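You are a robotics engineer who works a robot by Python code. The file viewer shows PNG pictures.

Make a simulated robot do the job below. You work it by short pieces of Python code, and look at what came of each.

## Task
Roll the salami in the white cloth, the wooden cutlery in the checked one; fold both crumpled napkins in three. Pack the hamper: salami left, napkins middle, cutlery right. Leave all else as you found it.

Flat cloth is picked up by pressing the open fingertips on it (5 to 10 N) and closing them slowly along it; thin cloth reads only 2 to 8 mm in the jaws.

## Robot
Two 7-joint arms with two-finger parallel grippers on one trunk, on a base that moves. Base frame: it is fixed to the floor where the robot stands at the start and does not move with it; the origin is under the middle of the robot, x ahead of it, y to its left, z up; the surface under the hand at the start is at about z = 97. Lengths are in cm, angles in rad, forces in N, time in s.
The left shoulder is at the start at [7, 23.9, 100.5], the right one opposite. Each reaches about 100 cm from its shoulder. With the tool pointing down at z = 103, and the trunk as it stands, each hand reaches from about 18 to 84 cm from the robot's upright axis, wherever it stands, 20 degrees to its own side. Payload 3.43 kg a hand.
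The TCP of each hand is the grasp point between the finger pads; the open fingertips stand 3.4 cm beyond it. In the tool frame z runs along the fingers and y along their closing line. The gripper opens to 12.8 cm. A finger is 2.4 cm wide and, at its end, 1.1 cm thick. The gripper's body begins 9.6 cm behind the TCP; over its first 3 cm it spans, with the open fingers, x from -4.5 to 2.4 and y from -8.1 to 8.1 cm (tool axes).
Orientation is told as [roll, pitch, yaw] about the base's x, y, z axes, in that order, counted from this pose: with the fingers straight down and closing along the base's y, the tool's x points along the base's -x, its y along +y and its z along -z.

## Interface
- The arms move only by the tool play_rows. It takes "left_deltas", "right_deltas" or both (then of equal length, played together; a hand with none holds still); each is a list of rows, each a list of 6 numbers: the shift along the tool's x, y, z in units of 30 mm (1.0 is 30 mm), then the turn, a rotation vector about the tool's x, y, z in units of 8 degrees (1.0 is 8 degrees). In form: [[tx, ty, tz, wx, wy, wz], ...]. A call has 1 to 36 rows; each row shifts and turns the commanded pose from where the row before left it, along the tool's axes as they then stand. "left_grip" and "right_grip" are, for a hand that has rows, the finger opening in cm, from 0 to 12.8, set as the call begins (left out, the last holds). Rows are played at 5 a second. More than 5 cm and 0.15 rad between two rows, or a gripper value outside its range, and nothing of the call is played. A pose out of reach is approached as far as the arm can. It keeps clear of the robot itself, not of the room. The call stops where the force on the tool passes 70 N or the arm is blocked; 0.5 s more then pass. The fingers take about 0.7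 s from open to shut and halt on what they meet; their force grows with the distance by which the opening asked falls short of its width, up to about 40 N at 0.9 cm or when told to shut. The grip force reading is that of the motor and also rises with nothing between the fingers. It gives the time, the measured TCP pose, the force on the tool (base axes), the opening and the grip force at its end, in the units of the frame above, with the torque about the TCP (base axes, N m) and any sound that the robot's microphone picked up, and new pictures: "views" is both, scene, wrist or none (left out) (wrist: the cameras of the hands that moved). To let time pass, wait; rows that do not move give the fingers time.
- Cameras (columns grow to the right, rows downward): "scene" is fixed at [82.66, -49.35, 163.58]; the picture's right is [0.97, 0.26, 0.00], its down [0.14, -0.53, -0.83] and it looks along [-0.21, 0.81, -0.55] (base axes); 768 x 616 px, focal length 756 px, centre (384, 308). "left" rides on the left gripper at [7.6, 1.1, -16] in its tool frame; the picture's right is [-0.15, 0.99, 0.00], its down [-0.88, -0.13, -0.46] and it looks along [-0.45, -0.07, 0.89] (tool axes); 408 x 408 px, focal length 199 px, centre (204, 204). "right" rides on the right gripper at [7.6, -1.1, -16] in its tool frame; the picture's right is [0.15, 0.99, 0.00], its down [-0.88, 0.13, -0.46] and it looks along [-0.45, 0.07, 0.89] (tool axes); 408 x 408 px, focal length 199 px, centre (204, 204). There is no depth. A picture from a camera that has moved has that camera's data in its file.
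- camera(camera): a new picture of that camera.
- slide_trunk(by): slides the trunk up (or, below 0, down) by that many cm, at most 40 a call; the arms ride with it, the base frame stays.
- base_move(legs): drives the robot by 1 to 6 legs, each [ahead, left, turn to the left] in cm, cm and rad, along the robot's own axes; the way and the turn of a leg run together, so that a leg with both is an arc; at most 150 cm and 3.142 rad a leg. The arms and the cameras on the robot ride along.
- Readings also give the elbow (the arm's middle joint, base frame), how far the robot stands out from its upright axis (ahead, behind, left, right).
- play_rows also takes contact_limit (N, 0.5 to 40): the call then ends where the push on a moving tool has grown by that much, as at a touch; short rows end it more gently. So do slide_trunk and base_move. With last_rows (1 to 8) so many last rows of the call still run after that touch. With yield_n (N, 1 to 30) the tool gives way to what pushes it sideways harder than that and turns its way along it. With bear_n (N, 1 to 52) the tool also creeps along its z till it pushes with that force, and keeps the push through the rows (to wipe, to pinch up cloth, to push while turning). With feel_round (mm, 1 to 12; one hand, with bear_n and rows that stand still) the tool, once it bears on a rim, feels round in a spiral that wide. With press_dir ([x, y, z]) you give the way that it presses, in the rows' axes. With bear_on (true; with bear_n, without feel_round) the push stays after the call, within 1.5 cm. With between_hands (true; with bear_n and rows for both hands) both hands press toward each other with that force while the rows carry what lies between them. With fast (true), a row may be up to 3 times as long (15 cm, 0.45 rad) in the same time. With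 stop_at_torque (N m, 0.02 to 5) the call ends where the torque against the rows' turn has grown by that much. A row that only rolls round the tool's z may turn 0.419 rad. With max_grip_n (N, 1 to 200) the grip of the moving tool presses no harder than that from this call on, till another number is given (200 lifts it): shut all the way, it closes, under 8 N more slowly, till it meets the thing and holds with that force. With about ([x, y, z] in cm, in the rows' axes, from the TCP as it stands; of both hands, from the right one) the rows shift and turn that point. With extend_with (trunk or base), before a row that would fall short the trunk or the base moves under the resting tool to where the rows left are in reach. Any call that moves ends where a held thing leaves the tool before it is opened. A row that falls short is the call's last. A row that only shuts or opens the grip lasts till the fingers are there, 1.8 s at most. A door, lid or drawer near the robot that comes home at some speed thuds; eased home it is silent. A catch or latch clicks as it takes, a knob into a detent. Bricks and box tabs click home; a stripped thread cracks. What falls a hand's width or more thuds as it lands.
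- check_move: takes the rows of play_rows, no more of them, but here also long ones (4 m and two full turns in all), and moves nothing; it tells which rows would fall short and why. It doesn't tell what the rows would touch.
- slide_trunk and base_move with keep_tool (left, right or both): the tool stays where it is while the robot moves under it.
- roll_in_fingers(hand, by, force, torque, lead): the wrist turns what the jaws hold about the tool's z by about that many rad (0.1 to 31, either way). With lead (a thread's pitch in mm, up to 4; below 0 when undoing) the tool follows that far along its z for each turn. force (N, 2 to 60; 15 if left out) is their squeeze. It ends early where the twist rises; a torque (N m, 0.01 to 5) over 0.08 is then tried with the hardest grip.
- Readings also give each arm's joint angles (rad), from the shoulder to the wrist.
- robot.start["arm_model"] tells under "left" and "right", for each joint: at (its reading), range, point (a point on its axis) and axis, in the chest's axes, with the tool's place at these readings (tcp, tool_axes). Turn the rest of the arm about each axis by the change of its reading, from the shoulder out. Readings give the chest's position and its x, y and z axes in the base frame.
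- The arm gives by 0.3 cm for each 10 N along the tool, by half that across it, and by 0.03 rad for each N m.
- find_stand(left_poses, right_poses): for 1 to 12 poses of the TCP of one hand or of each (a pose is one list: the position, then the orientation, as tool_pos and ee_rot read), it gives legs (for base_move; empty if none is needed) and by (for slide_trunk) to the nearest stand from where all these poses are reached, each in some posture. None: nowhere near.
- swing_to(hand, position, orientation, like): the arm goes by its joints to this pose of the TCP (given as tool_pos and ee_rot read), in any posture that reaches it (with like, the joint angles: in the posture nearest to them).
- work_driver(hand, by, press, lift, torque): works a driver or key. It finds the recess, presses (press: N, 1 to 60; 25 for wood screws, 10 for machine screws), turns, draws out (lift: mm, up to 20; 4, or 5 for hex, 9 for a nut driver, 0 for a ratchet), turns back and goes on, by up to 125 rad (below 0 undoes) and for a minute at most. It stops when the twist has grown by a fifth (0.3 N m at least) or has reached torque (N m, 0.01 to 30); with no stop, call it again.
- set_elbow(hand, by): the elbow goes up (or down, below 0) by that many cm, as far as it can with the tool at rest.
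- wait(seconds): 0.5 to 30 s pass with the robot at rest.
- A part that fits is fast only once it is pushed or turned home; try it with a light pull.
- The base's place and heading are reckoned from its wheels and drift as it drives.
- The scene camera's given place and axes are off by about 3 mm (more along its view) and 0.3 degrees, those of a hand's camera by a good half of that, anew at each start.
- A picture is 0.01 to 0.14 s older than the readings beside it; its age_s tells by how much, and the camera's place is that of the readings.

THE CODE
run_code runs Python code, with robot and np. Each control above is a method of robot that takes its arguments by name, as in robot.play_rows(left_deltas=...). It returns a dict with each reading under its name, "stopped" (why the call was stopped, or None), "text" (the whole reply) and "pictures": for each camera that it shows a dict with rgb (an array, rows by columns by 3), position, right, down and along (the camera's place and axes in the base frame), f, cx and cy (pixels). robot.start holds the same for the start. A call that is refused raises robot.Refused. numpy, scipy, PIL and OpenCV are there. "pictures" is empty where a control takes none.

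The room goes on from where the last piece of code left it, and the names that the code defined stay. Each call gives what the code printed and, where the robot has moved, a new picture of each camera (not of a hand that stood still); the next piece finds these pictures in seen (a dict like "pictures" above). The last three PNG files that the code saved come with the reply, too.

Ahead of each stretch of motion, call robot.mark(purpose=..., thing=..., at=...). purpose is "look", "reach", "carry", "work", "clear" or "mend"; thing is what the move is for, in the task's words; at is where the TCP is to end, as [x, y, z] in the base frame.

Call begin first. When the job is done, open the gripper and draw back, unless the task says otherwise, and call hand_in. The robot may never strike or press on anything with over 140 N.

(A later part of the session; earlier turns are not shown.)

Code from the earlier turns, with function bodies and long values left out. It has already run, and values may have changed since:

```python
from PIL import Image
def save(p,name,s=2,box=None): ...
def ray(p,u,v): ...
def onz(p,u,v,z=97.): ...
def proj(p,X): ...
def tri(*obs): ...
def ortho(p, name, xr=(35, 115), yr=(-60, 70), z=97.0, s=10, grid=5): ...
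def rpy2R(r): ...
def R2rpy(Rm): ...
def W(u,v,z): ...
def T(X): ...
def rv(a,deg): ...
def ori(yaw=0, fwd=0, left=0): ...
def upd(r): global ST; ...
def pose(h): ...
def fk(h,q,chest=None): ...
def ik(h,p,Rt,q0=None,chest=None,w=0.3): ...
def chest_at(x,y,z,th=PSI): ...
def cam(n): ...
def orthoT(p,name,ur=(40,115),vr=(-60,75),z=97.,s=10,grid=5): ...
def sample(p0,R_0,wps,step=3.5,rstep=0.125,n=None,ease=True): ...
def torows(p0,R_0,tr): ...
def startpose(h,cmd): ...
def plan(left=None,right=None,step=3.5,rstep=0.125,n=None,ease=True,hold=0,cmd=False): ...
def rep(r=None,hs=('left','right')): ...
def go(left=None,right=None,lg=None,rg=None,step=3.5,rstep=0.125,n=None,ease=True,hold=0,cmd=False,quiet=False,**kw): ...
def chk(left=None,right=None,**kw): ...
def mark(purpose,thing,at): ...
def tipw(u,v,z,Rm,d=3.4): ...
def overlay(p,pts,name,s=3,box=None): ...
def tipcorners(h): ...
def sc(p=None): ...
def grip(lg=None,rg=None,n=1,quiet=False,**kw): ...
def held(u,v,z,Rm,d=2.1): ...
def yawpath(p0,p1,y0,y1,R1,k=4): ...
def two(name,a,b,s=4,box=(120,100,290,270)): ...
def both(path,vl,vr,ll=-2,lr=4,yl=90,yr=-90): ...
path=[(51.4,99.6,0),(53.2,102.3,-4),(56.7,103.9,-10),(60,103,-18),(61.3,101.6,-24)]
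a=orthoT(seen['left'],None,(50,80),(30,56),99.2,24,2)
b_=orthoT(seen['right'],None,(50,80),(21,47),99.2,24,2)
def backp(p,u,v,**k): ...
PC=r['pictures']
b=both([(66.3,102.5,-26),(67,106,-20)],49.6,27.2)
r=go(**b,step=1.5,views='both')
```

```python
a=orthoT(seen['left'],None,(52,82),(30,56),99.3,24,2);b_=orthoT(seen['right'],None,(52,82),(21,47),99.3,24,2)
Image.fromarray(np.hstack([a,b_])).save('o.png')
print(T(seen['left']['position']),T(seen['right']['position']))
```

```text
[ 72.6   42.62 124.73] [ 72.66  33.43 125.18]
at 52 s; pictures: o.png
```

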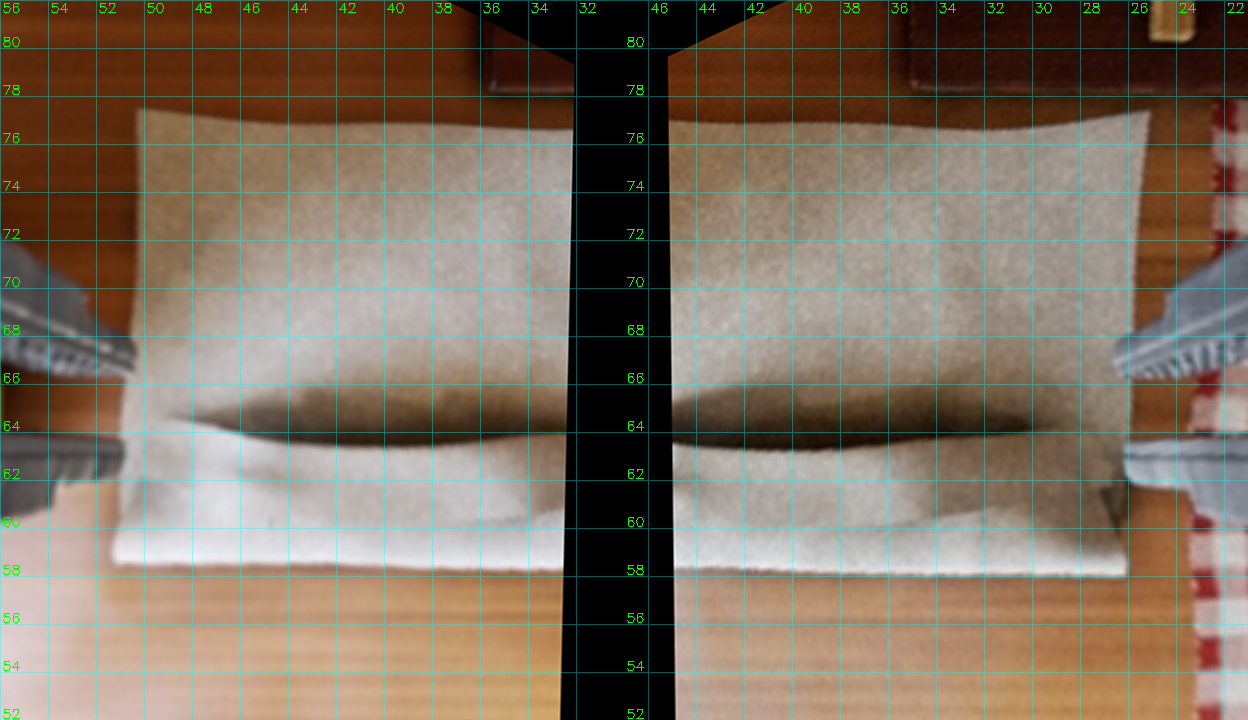

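```python
oV=ori(90)
mark('reach','salami roll',tipw(58.6,38.4,101.5,oV)[0])
wl=[tipw(63,46,106,ori(90,-8)),tipw(58.8,39,104.2,oV),tipw(58.6,38.4,102.6,oV)]
wr=[tipw(65,15,110,ori(-70,-6)),tipw(62,0,113,ori(-30,5))]
r=go(left=wl,right=wr,lg=1.5,rg=3.6)
r=go(left=[tipw(58.6,38.4,100.9,oV)],step=.25,ease=False,contact_limit=3)
```

```text
rows 11 t 55.9
left tcp [ 58.53  38.37 105.98] tip [ 58.55  38.37 102.58] z [ 0.  0. -1.] F [ 0.73 -0.23  0.8 ] w 1.49 gf 0.0 q [ 2.23  0.92 -2.05  2.08 -1.21  1.45 -0.53] elb [44.8, 61.49, 132.6]
right tcp [ 61.63   0.   116.29] tip [ 61.93   0.01 112.9 ] z [ 0.09  0.   -1.  ] F [-0.34  0.37  0.4 ] w 3.58 gf 0.1 q [ 2.33  0.46 -1.94  1.85 -1.    1.38 -1.39] elb [41.5, -35.0, 143.2]
  > left joints allow a turn about the tool's z of: [2.443, -3.665]
  > right joints allow a turn about the tool's z of: [4.887, -1.745]
rows 7 t 58.4
left tcp [ 58.62  38.38 104.31] tip [ 58.63  38.38 100.91] z [ 0.  0. -1.] F [ 0.45 -0.46  0.1 ] w 1.49 gf 0.1 q [ 2.22  0.92 -2.08  2.09 -1.23  1.41 -0.52] elb [45.0, 61.5, 132.3]
  > left joints allow a turn about the tool's z of: [2.443, -3.665]
at 58 s; pictures: scene, right, left
```

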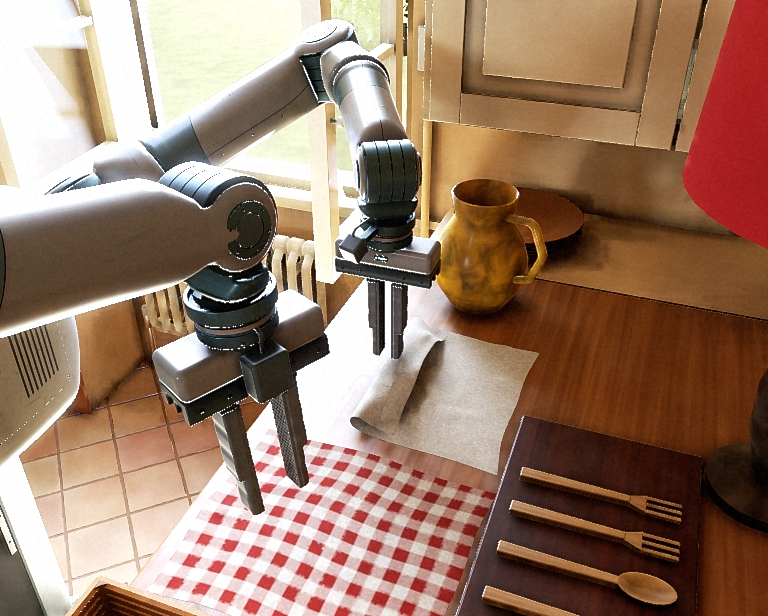

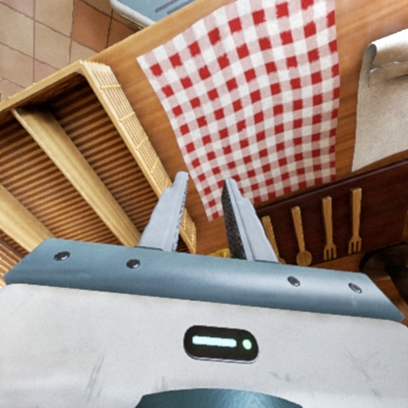

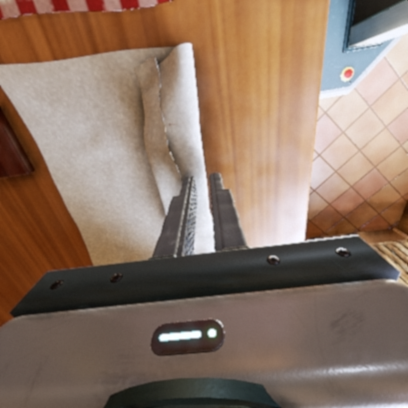

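```python
orthoT(seen['left'],'o.png',(52,72),(22,52),99.3,30,2)
overlay(sc(),tipcorners('left'),'s.png',7,(335,300,475,450))
save(seen['left'],'l.png',4,(100,20,300,270))
print(T(seen['left']['position']))
```

```text
[ 57.4   30.8  120.24]
at 58 s; pictures: o.png, s.png, l.png
```

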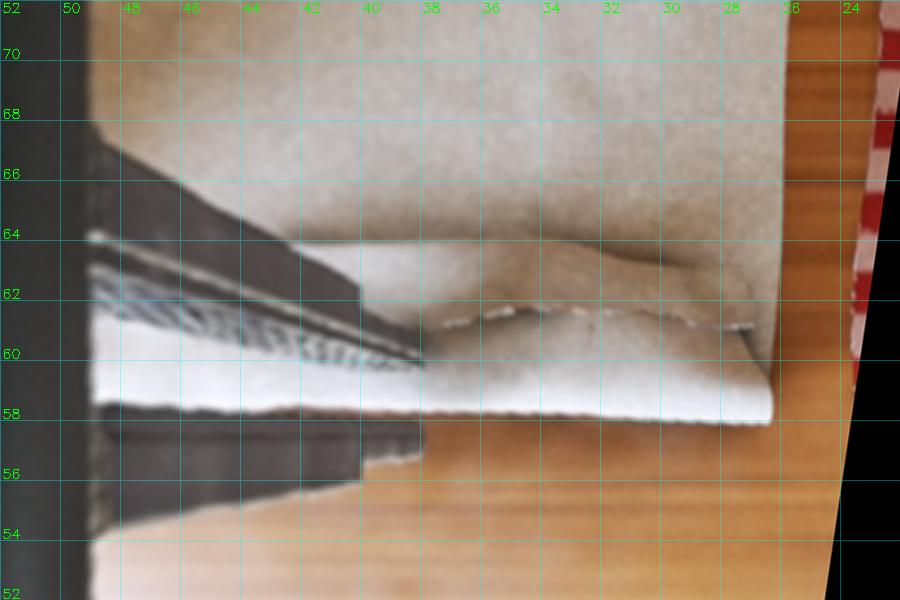

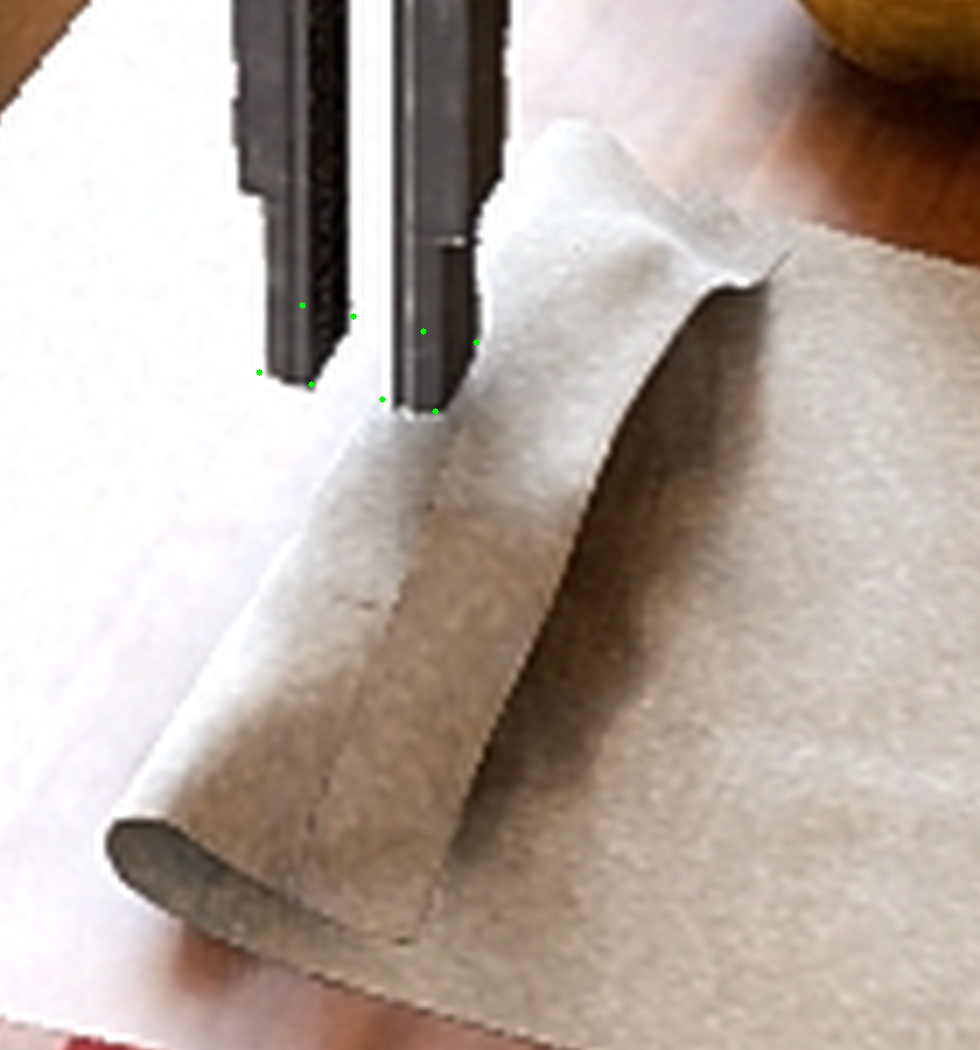

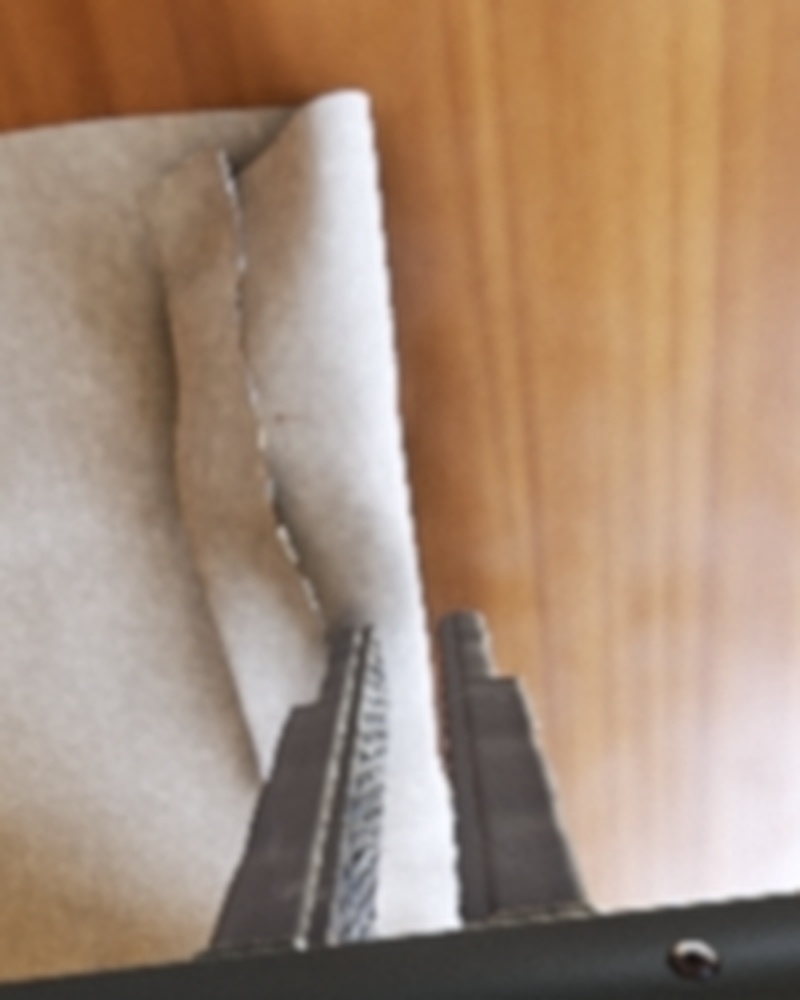

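```python
r=go(left=[tipw(58.6,38.4,99.9,oV)],step=.15,ease=False,contact_limit=3)
```

```text
rows 7 t 60.1
STOPPED stopped in row 6 (left hand): the force on the tool changed by as much as was asked; the commanded pose now lies on the row's line, as far along as the tool got
left tcp [ 58.68  38.46 103.89] tip [ 58.68  38.45 100.49] z [-0. -0. -1.] F [ 0.05 -0.5   1.1 ] w 1.49 gf 0.1 q [ 2.21  0.92 -2.08  2.09 -1.24  1.41 -0.53] elb [45.1, 61.6, 132.0]
  > left joints allow a turn about the tool's z of: [2.443, -3.665]
  > stopped in row 6 (left hand): the force on the tool changed by as much as was asked; the commanded pose now lies on the row's line, as far along as the tool got
at 60 s; pictures: scene, left
```

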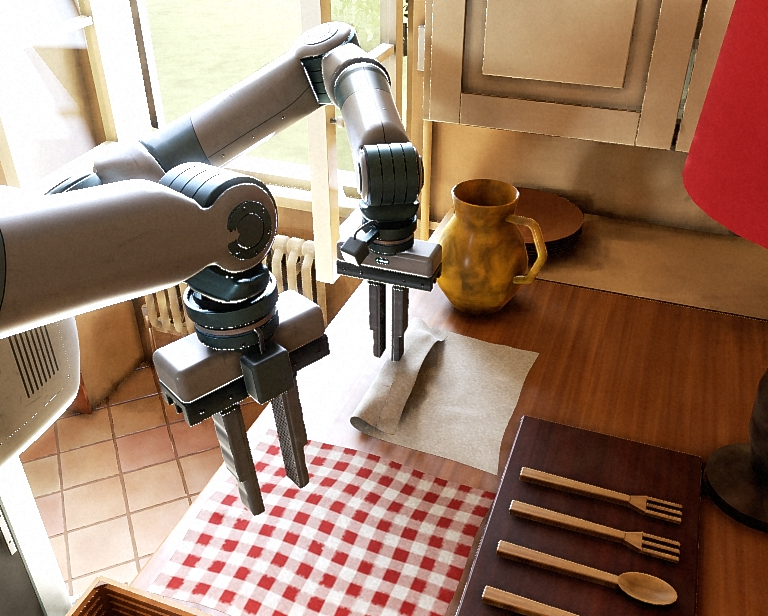

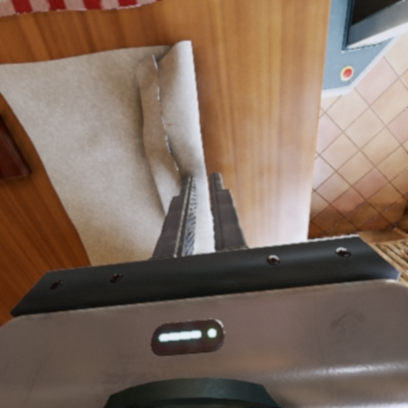

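```python
mark('work','salami roll',tipw(62.7,38.4,100.8,oV)[0])
r=go(left=[tipw(62.7,38.4,100.45,oV)],step=.4,ease=False,bear_n=5,views='both')
orthoT(r['pictures']['left'],'o.png',(54,80),(22,52),99.3,30,2)
save(r['pictures']['scene'],'s.png',6,(335,300,545,480))
```

```text
rows 11 t 62.8
left tcp [ 62.64  38.38 103.89] tip [ 62.62  38.39 100.49] z [-0.01  0.01 -1.  ] F [-1.66 -0.47  5.6 ] w 1.46 gf 0.0 q [ 2.16  0.87 -2.06  1.96 -1.23  1.42 -0.6 ] elb [47.2, 59.6, 131.9]
  > left joints allow a turn about the tool's z of: [2.443, -3.665]
at 63 s; pictures: scene, left, o.png, s.png
```

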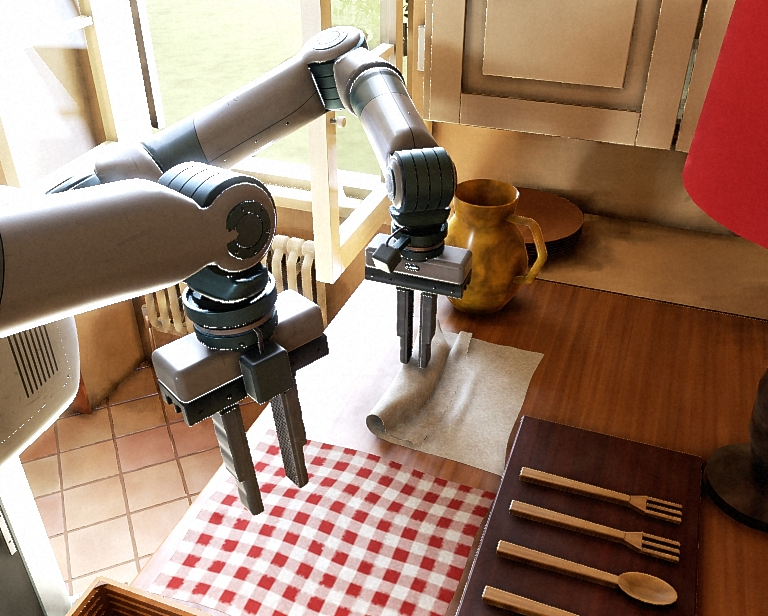

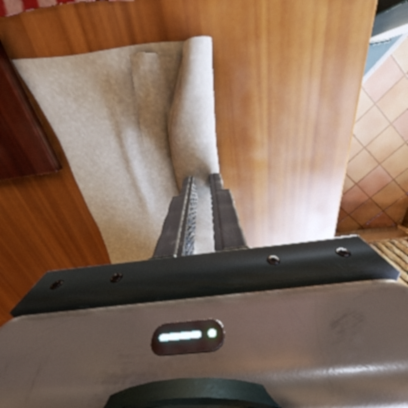

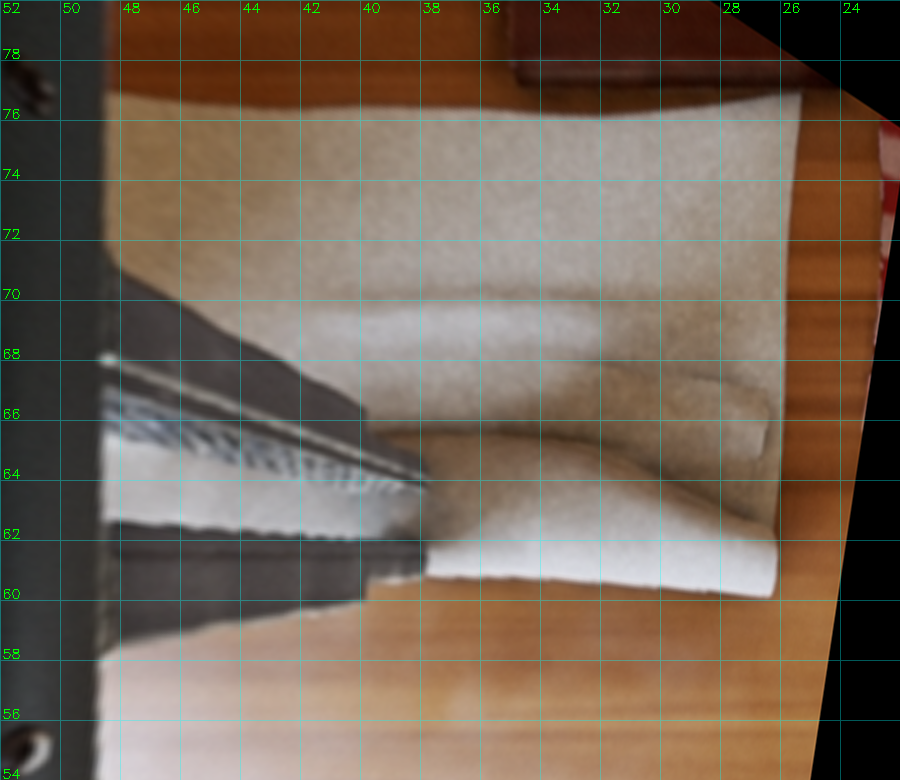

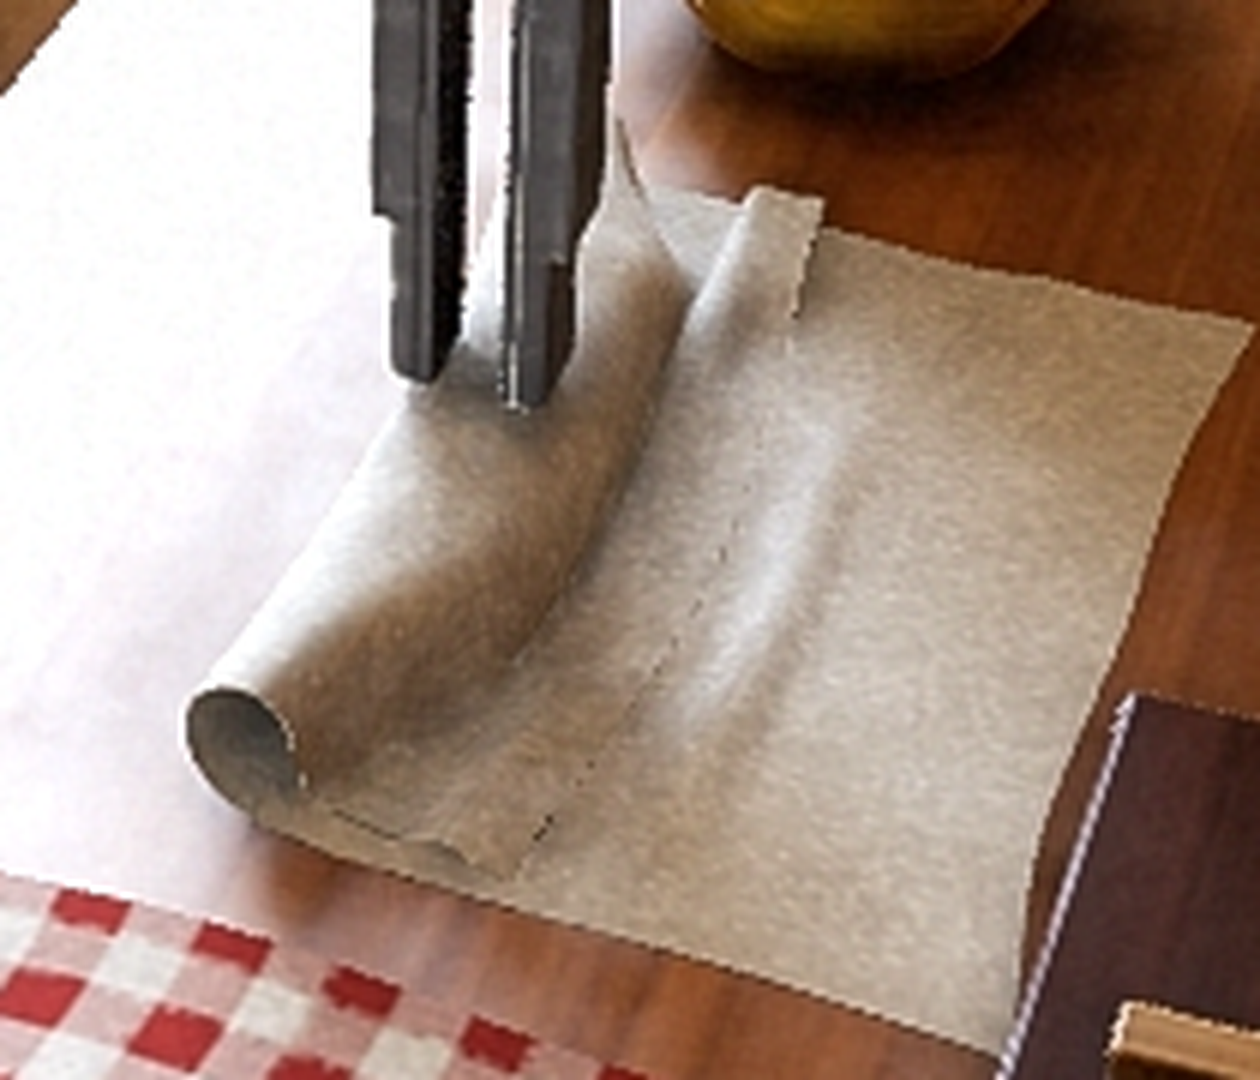

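```python
oL=ori(90,0,-2);oR=ori(-90,0,4)
wl=[tipw(63,38.6,103,oV)+(2.,),tipw(70,46,103.5,oL),tipw(76.5,49.2,99.5,oL)]
wr=[tipw(70,14,108,ori(-65,3,4)),tipw(75.2,27.2,100,oR)]
chk(left=wl,right=wr+[tipw(75.2,27.2,97,oR)])
mark('reach','white cloth',tipw(76.5,49.2,97.2,oL)[0])
r=go(left=wl[:1],step=2,quiet=True)
r=go(left=wl[1:],right=wr,lg=2.6,rg=3.0,views='both')
a=orthoT(r['pictures']['left'],None,(56,84),(36,58),97.1,28,2);b_=orthoT(r['pictures']['right'],None,(56,84),(20,42),97.1,28,2)
Image.fromarray(np.hstack([a,b_])).save('o.png')
```

```text
12 every row is in reach
rows 12 t 66.7
left tcp [ 76.51  49.37 102.89] tip [76.52 49.25 99.49] z [ 0.   -0.03 -1.  ] F [-0.27 -0.33 -0.1 ] w 2.59 gf 0.0 q [ 2.01  0.81 -2.04  1.37 -1.23  1.47 -1.1 ] elb [50.5, 57.6, 128.5]
right tcp [ 75.13  26.99 103.37] tip [75.12 27.23 99.98] z [-0.    0.07 -1.  ] F [0.15 0.52 0.9 ] w 2.98 gf 0.1 q [ 1.97 -0.26 -2.08  0.87 -0.83  1.34 -0.62] elb [53.0, -6.4, 130.8]
  > left joints allow a turn about the tool's z of: [1.92, -4.189]
  > right joints allow a turn about the tool's z of: [2.269, -2.443]
at 67 s; pictures: scene, right, left, o.png
```

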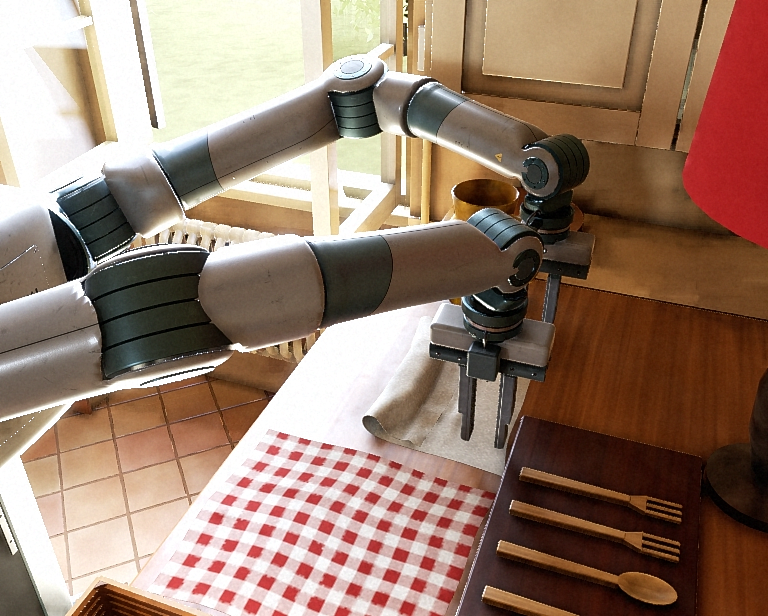

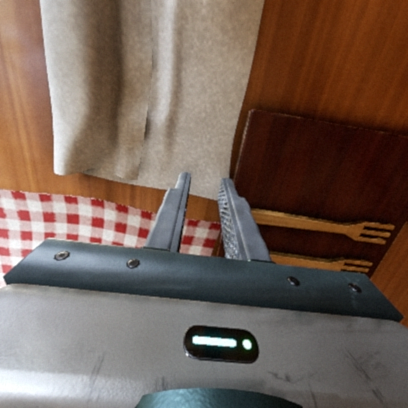

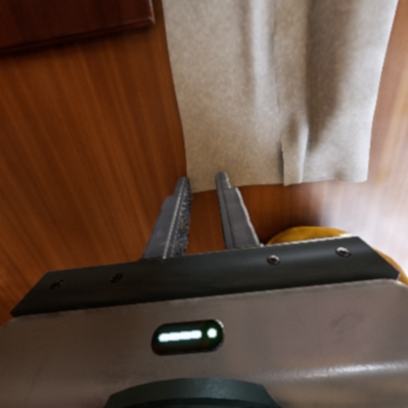

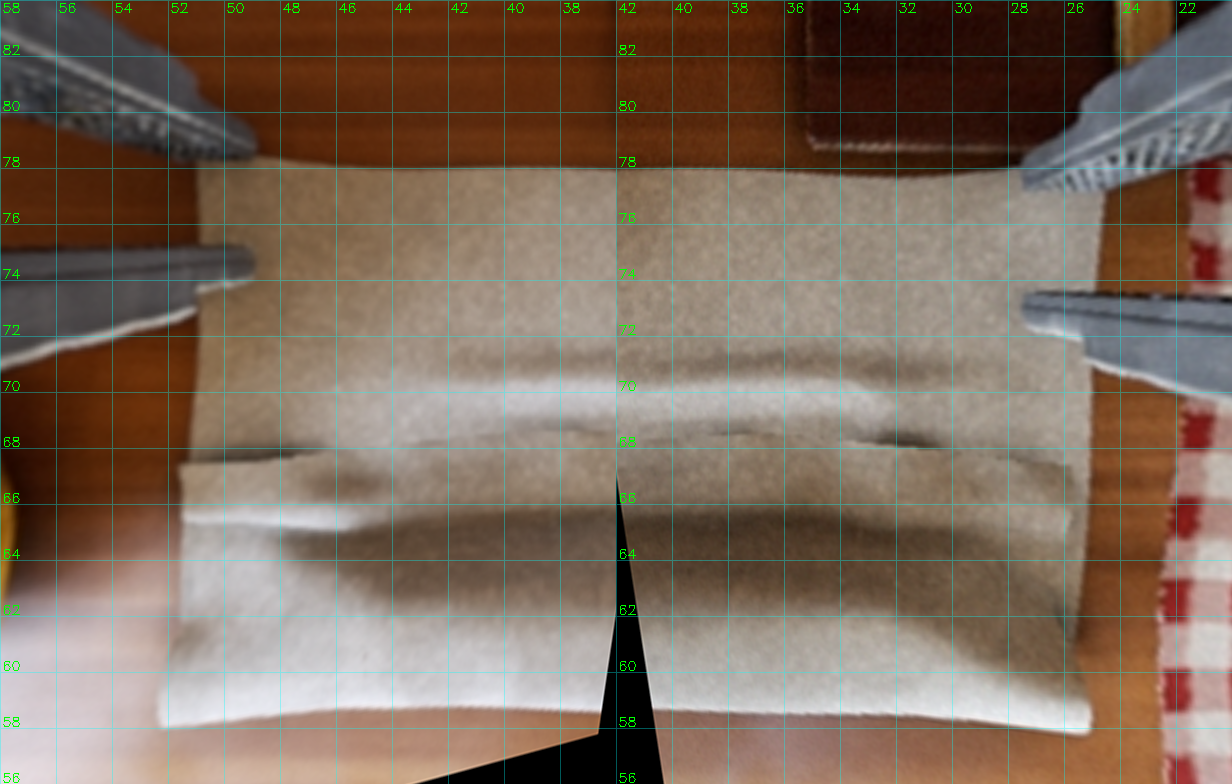

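```python
oL2=ori(90,-2,-2)
r=go(left=[tipw(77.3,49.2,97.2,oL2)],right=[tipw(75.4,26.9,97.3,oR)],step=1.0,quiet=True)
r=upd(robot.play_rows(left_deltas=[[0.]*6]*4,right_deltas=[[0.]*6]*4,bear_n=7));rep(r)
mark('work','white cloth',pose('left')[0])
r=grip(lg=0,rg=0,n=6,max_grip_n=25,bear_n=7,views='both')
two('w.png',r['pictures']['left'],r['pictures']['right'])
```

```text
left tcp [ 77.37  49.34 100.56] tip [77.27 49.21 97.16] z [-0.03 -0.04 -1.  ] F [-0.12 -0.82  8.1 ] w 2.58 gf 0.0 q [ 1.95  0.78 -2.04  1.3  -1.21  1.47 -1.14] elb [51.8, 56.5, 127.2]
right tcp [ 75.46  26.67 100.6 ] tip [75.47 26.91 97.21] z [ 0.    0.07 -1.  ] F [-0.19  0.89  6.5 ] w 2.98 gf 0.1 q [ 1.92 -0.24 -2.07  0.89 -0.89  1.31 -0.6 ] elb [53.7, -6.79, 129.0]
  > left_mean force: [0.72, -0.29, 5.21]
  > right_mean force: [0.19, 0.59, 3.54]
  > left joints allow a turn about the tool's z of: [1.745, -4.189]
  > right joints allow a turn about the tool's z of: [2.793, -2.443]
left tcp [ 77.36  49.27 100.53] tip [77.25 49.16 97.13] z [-0.03 -0.03 -1.  ] F [ 1.62 -0.14  7.2 ] w 0.19 gf 24.9 q [ 1.95  0.78 -2.04  1.3  -1.22  1.47 -1.13] elb [51.9, 56.4, 127.2]
right tcp [ 75.45  26.69 100.59] tip [75.46 26.9  97.2 ] z [ 0.    0.06 -1.  ] F [-1.02  0.2   7.8 ] w 0.19 gf 24.9 q [ 1.92 -0.25 -2.07  0.88 -0.89  1.32 -0.6 ] elb [53.7, -6.6, 128.9]
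  > left_mean force: [0.88, -1.03, 7.09]
  > right_mean force: [-1.26, 1.05, 6.69]
  > left joints allow a turn about the tool's z of: [1.745, -4.189]
  > right joints allow a turn about the tool's z of: [2.793, -2.443]
at 72 s; pictures: scene, right, left, w.png
```

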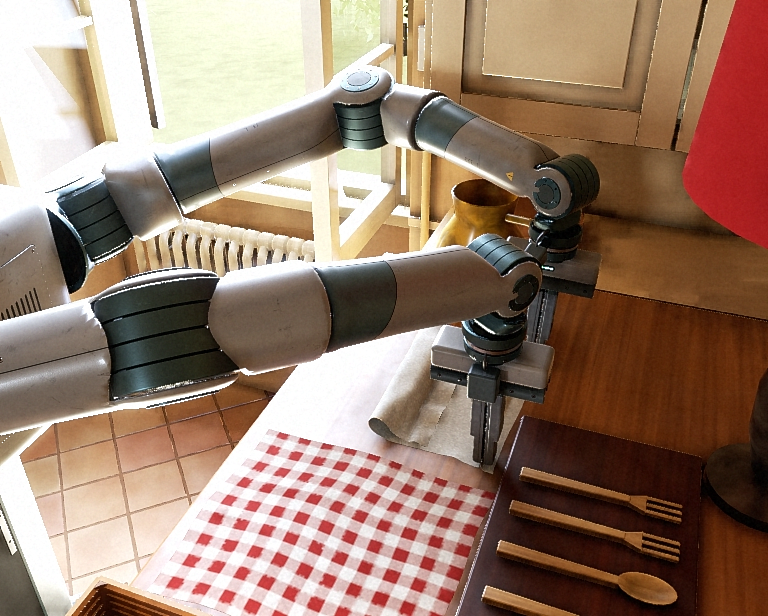

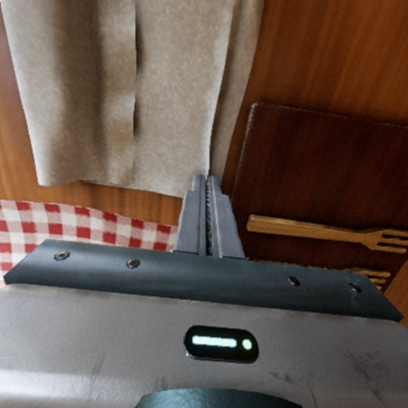

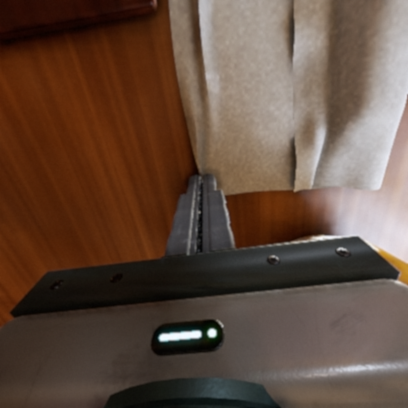

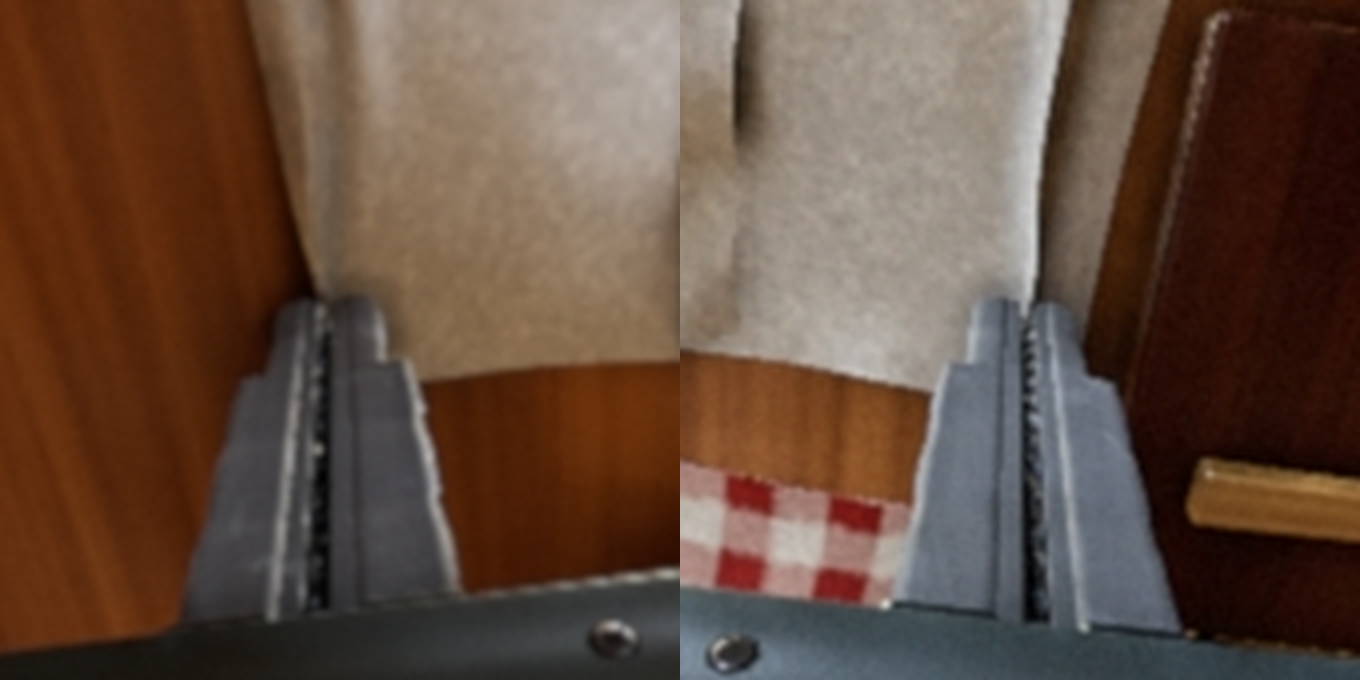

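```python
pl=[(75.6,101.5,0),(71,106.7,4),(65.5,108.4,10),(60.7,106.4,16),(57.7,102.2,21),(57.7,98.1,24)]
pr=[(73.8,101.0,0),(70,105.0,4),(65.5,106.4,10),(61.4,105.0,16),(59.0,101.8,21),(59.3,98.4,24)]
wl=[tipw(u,49.3,z,ori(90,t,-2)) for u,z,t in pl];wr=[tipw(u,26.9,z,ori(-90,t,4)) for u,z,t in pr]
chk(left=wl,right=wr)
mark('work','white cloth',wl[-1][0])
r=go(left=wl,right=wr,step=1.8,views='both')
two('w.png',r['pictures']['left'],r['pictures']['right'],3,(80,0,320,260))
save(r['pictures']['scene'],'s.png',5,(300,290,510,470))
```

```text
11 every row is in reach
rows 20 t 76.0
left tcp [ 56.34  49.46 100.98] tip [57.7  49.31 97.86] z [ 0.4  -0.05 -0.92] F [ 1.06 -2.51  1.1 ] w 0.19 gf 24.6 q [ 2.24  1.41 -2.09  2.36 -1.71  1.32 -0.61] elb [31.2, 72.4, 121.3]
right tcp [ 57.98  26.66 101.19] tip [59.36 26.92 98.09] z [ 0.41  0.07 -0.91] F [-0.04  1.4   1.  ] w 0.19 gf 24.9 q [ 2.33 -0.23 -2.09  1.86 -1.41  0.85  0.4 ] elb [45.6, -6.6, 143.7]
  > left joints allow a turn about the tool's z of: [2.269, -3.491]
  > right joints allow a turn about the tool's z of: [0.873, -3.316]
at 76 s; pictures: scene, right, left, w.png, s.png
```

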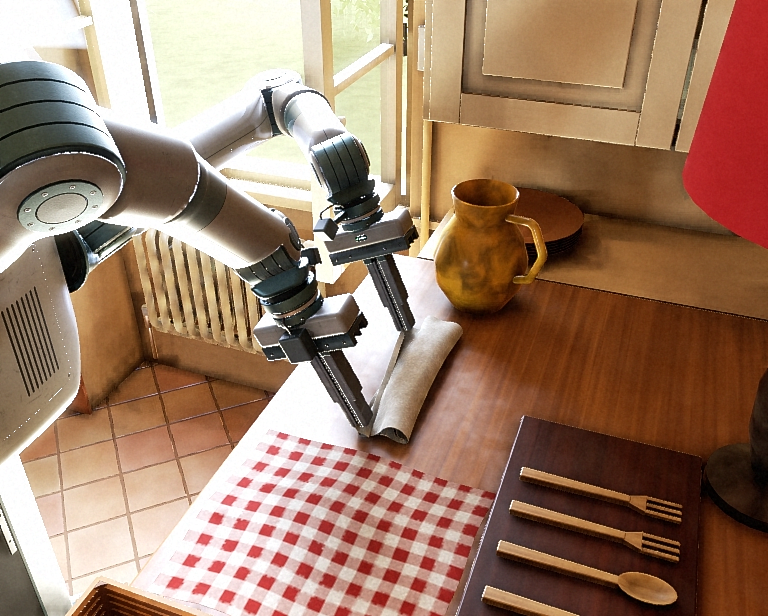

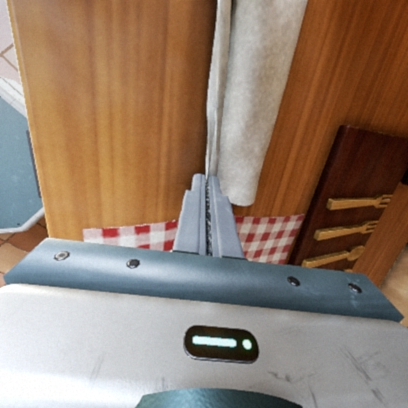

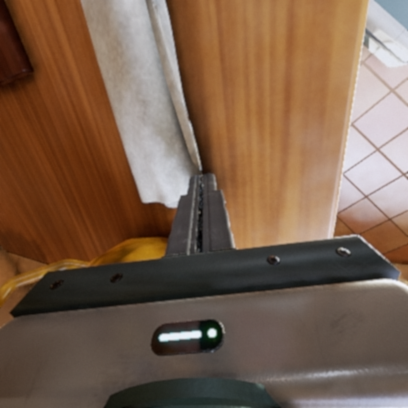

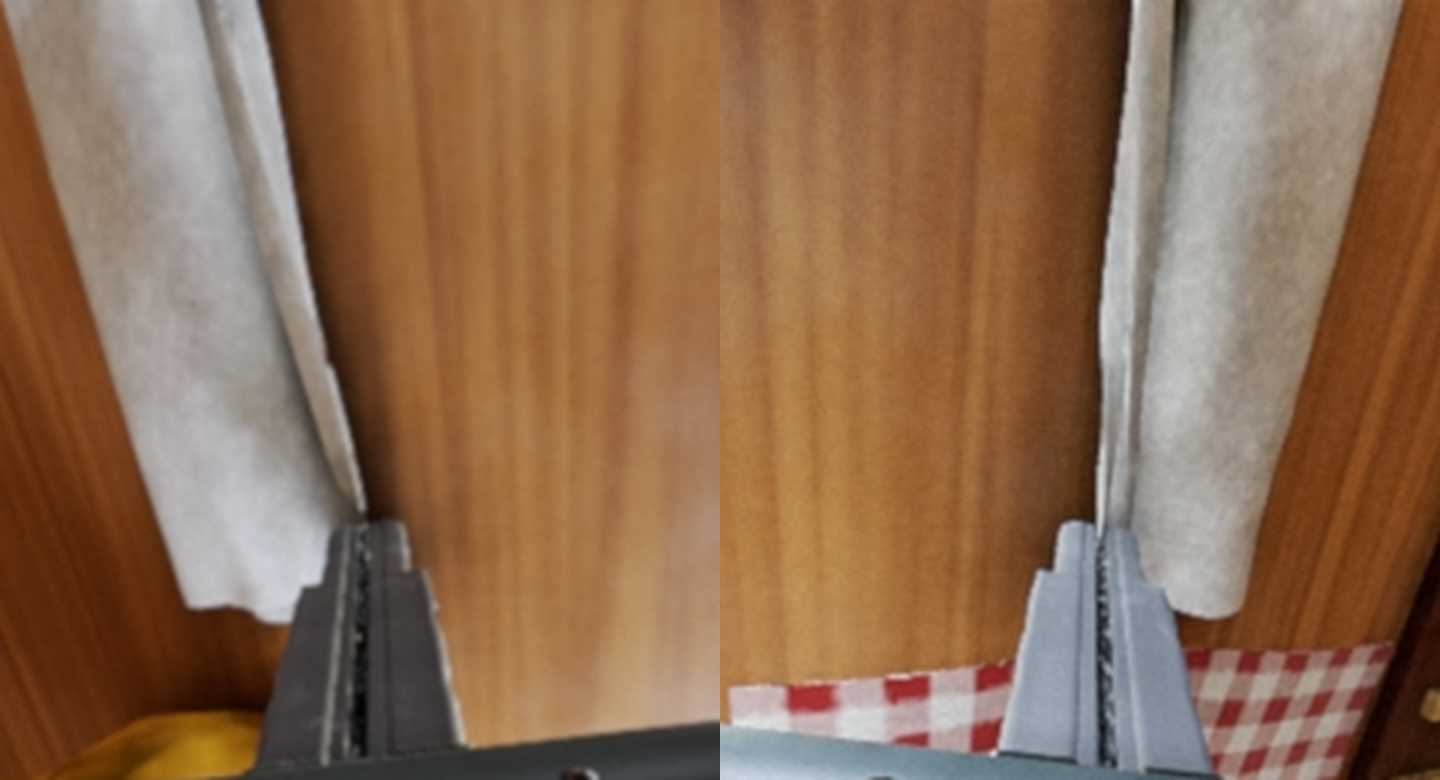

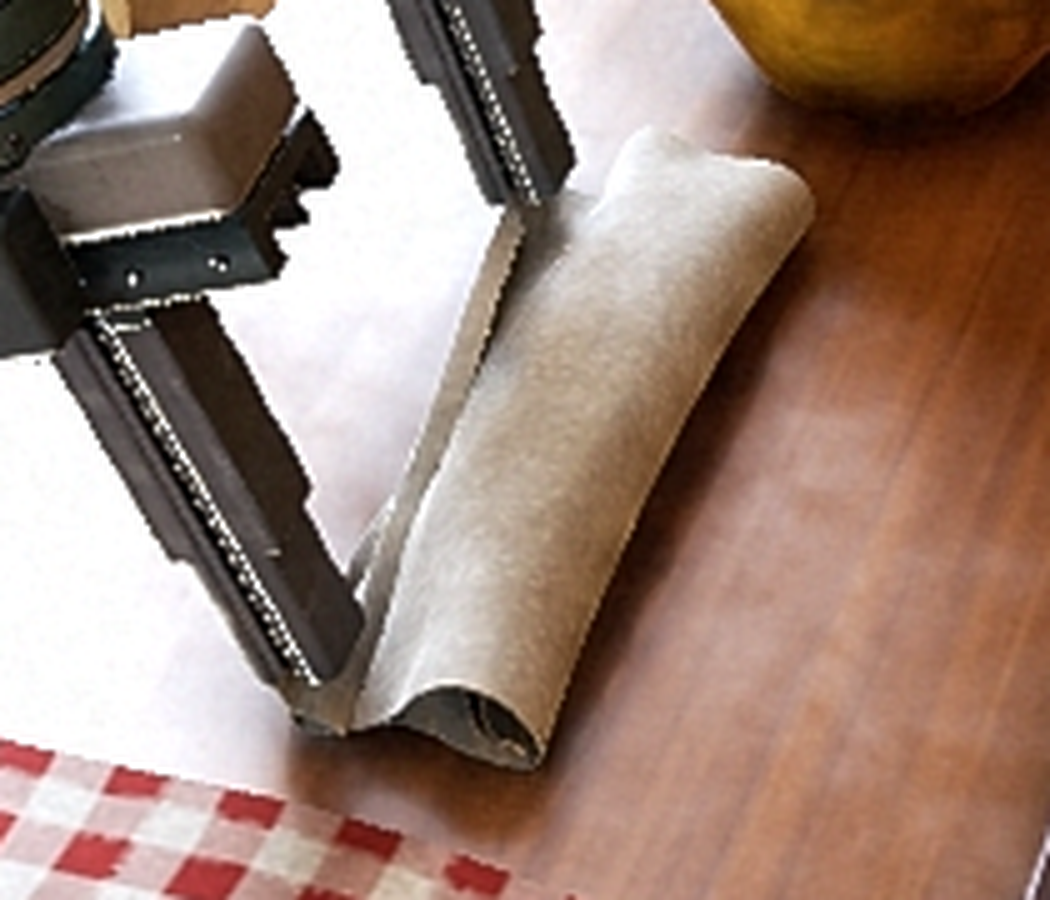

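```python
mark('clear','white cloth',tipw(54.5,49.3,101,ori(90,22,-2))[0])
r=grip(lg=1.3,rg=1.3,n=2,quiet=True)
r=go(left=[tipw(55.7,49.3,97.85,ori(90,24,-2)),tipw(54.3,49,99,ori(90,24,-2)),tipw(54.5,48.5,102.5,ori(90,20,-2))],
     right=[tipw(57.2,26.9,97.95,ori(-90,24,4)),tipw(55.6,26.6,99,ori(-90,24,4)),tipw(55.5,25,102.5,ori(-88,20,4))],step=1.2,quiet=True)
mark('reach','salami roll',tipw(63,38.4,97.6,oV)[0])
r=go(left=[tipw(59,43,105.5,ori(90,8)),tipw(62.8,38.4,103.5,oV)],right=[tipw(57,12,109,ori(-60,15)),tipw(62,0,113,ori(-20,10))],lg=7.5,rg=3.6,views='both')
orthoT(r['pictures']['left'],'o.png',(52,74),(22,54),98.8,30,2)
save(r['pictures']['scene'],'s.png',6,(335,300,545,480))
```

```text
rows 12 t 82.4
left tcp [ 62.76  38.33 106.81] tip [ 62.75  38.34 103.41] z [-0.  0. -1.] F [ 0.32 -0.17 -0.2 ] w 7.5 gf 0.0 q [ 2.17  0.87 -2.    1.93 -1.21  1.49 -0.61] elb [46.9, 59.7, 132.2]
right tcp [ 61.47   0.02 116.35] tip [ 62.05   0.02 113.  ] z [ 0.17  0.   -0.99] F [-0.44  0.36  0.6 ] w 3.59 gf 0.1 q [ 2.25  0.5  -1.8   1.92 -1.15  1.45 -1.45] elb [42.7, -36.6, 140.5]
  > left joints allow a turn about the tool's z of: [2.443, -3.84]
  > right joints allow a turn about the tool's z of: [4.887, -1.571]
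at 82 s; pictures: scene, right, left, o.png, s.png
```

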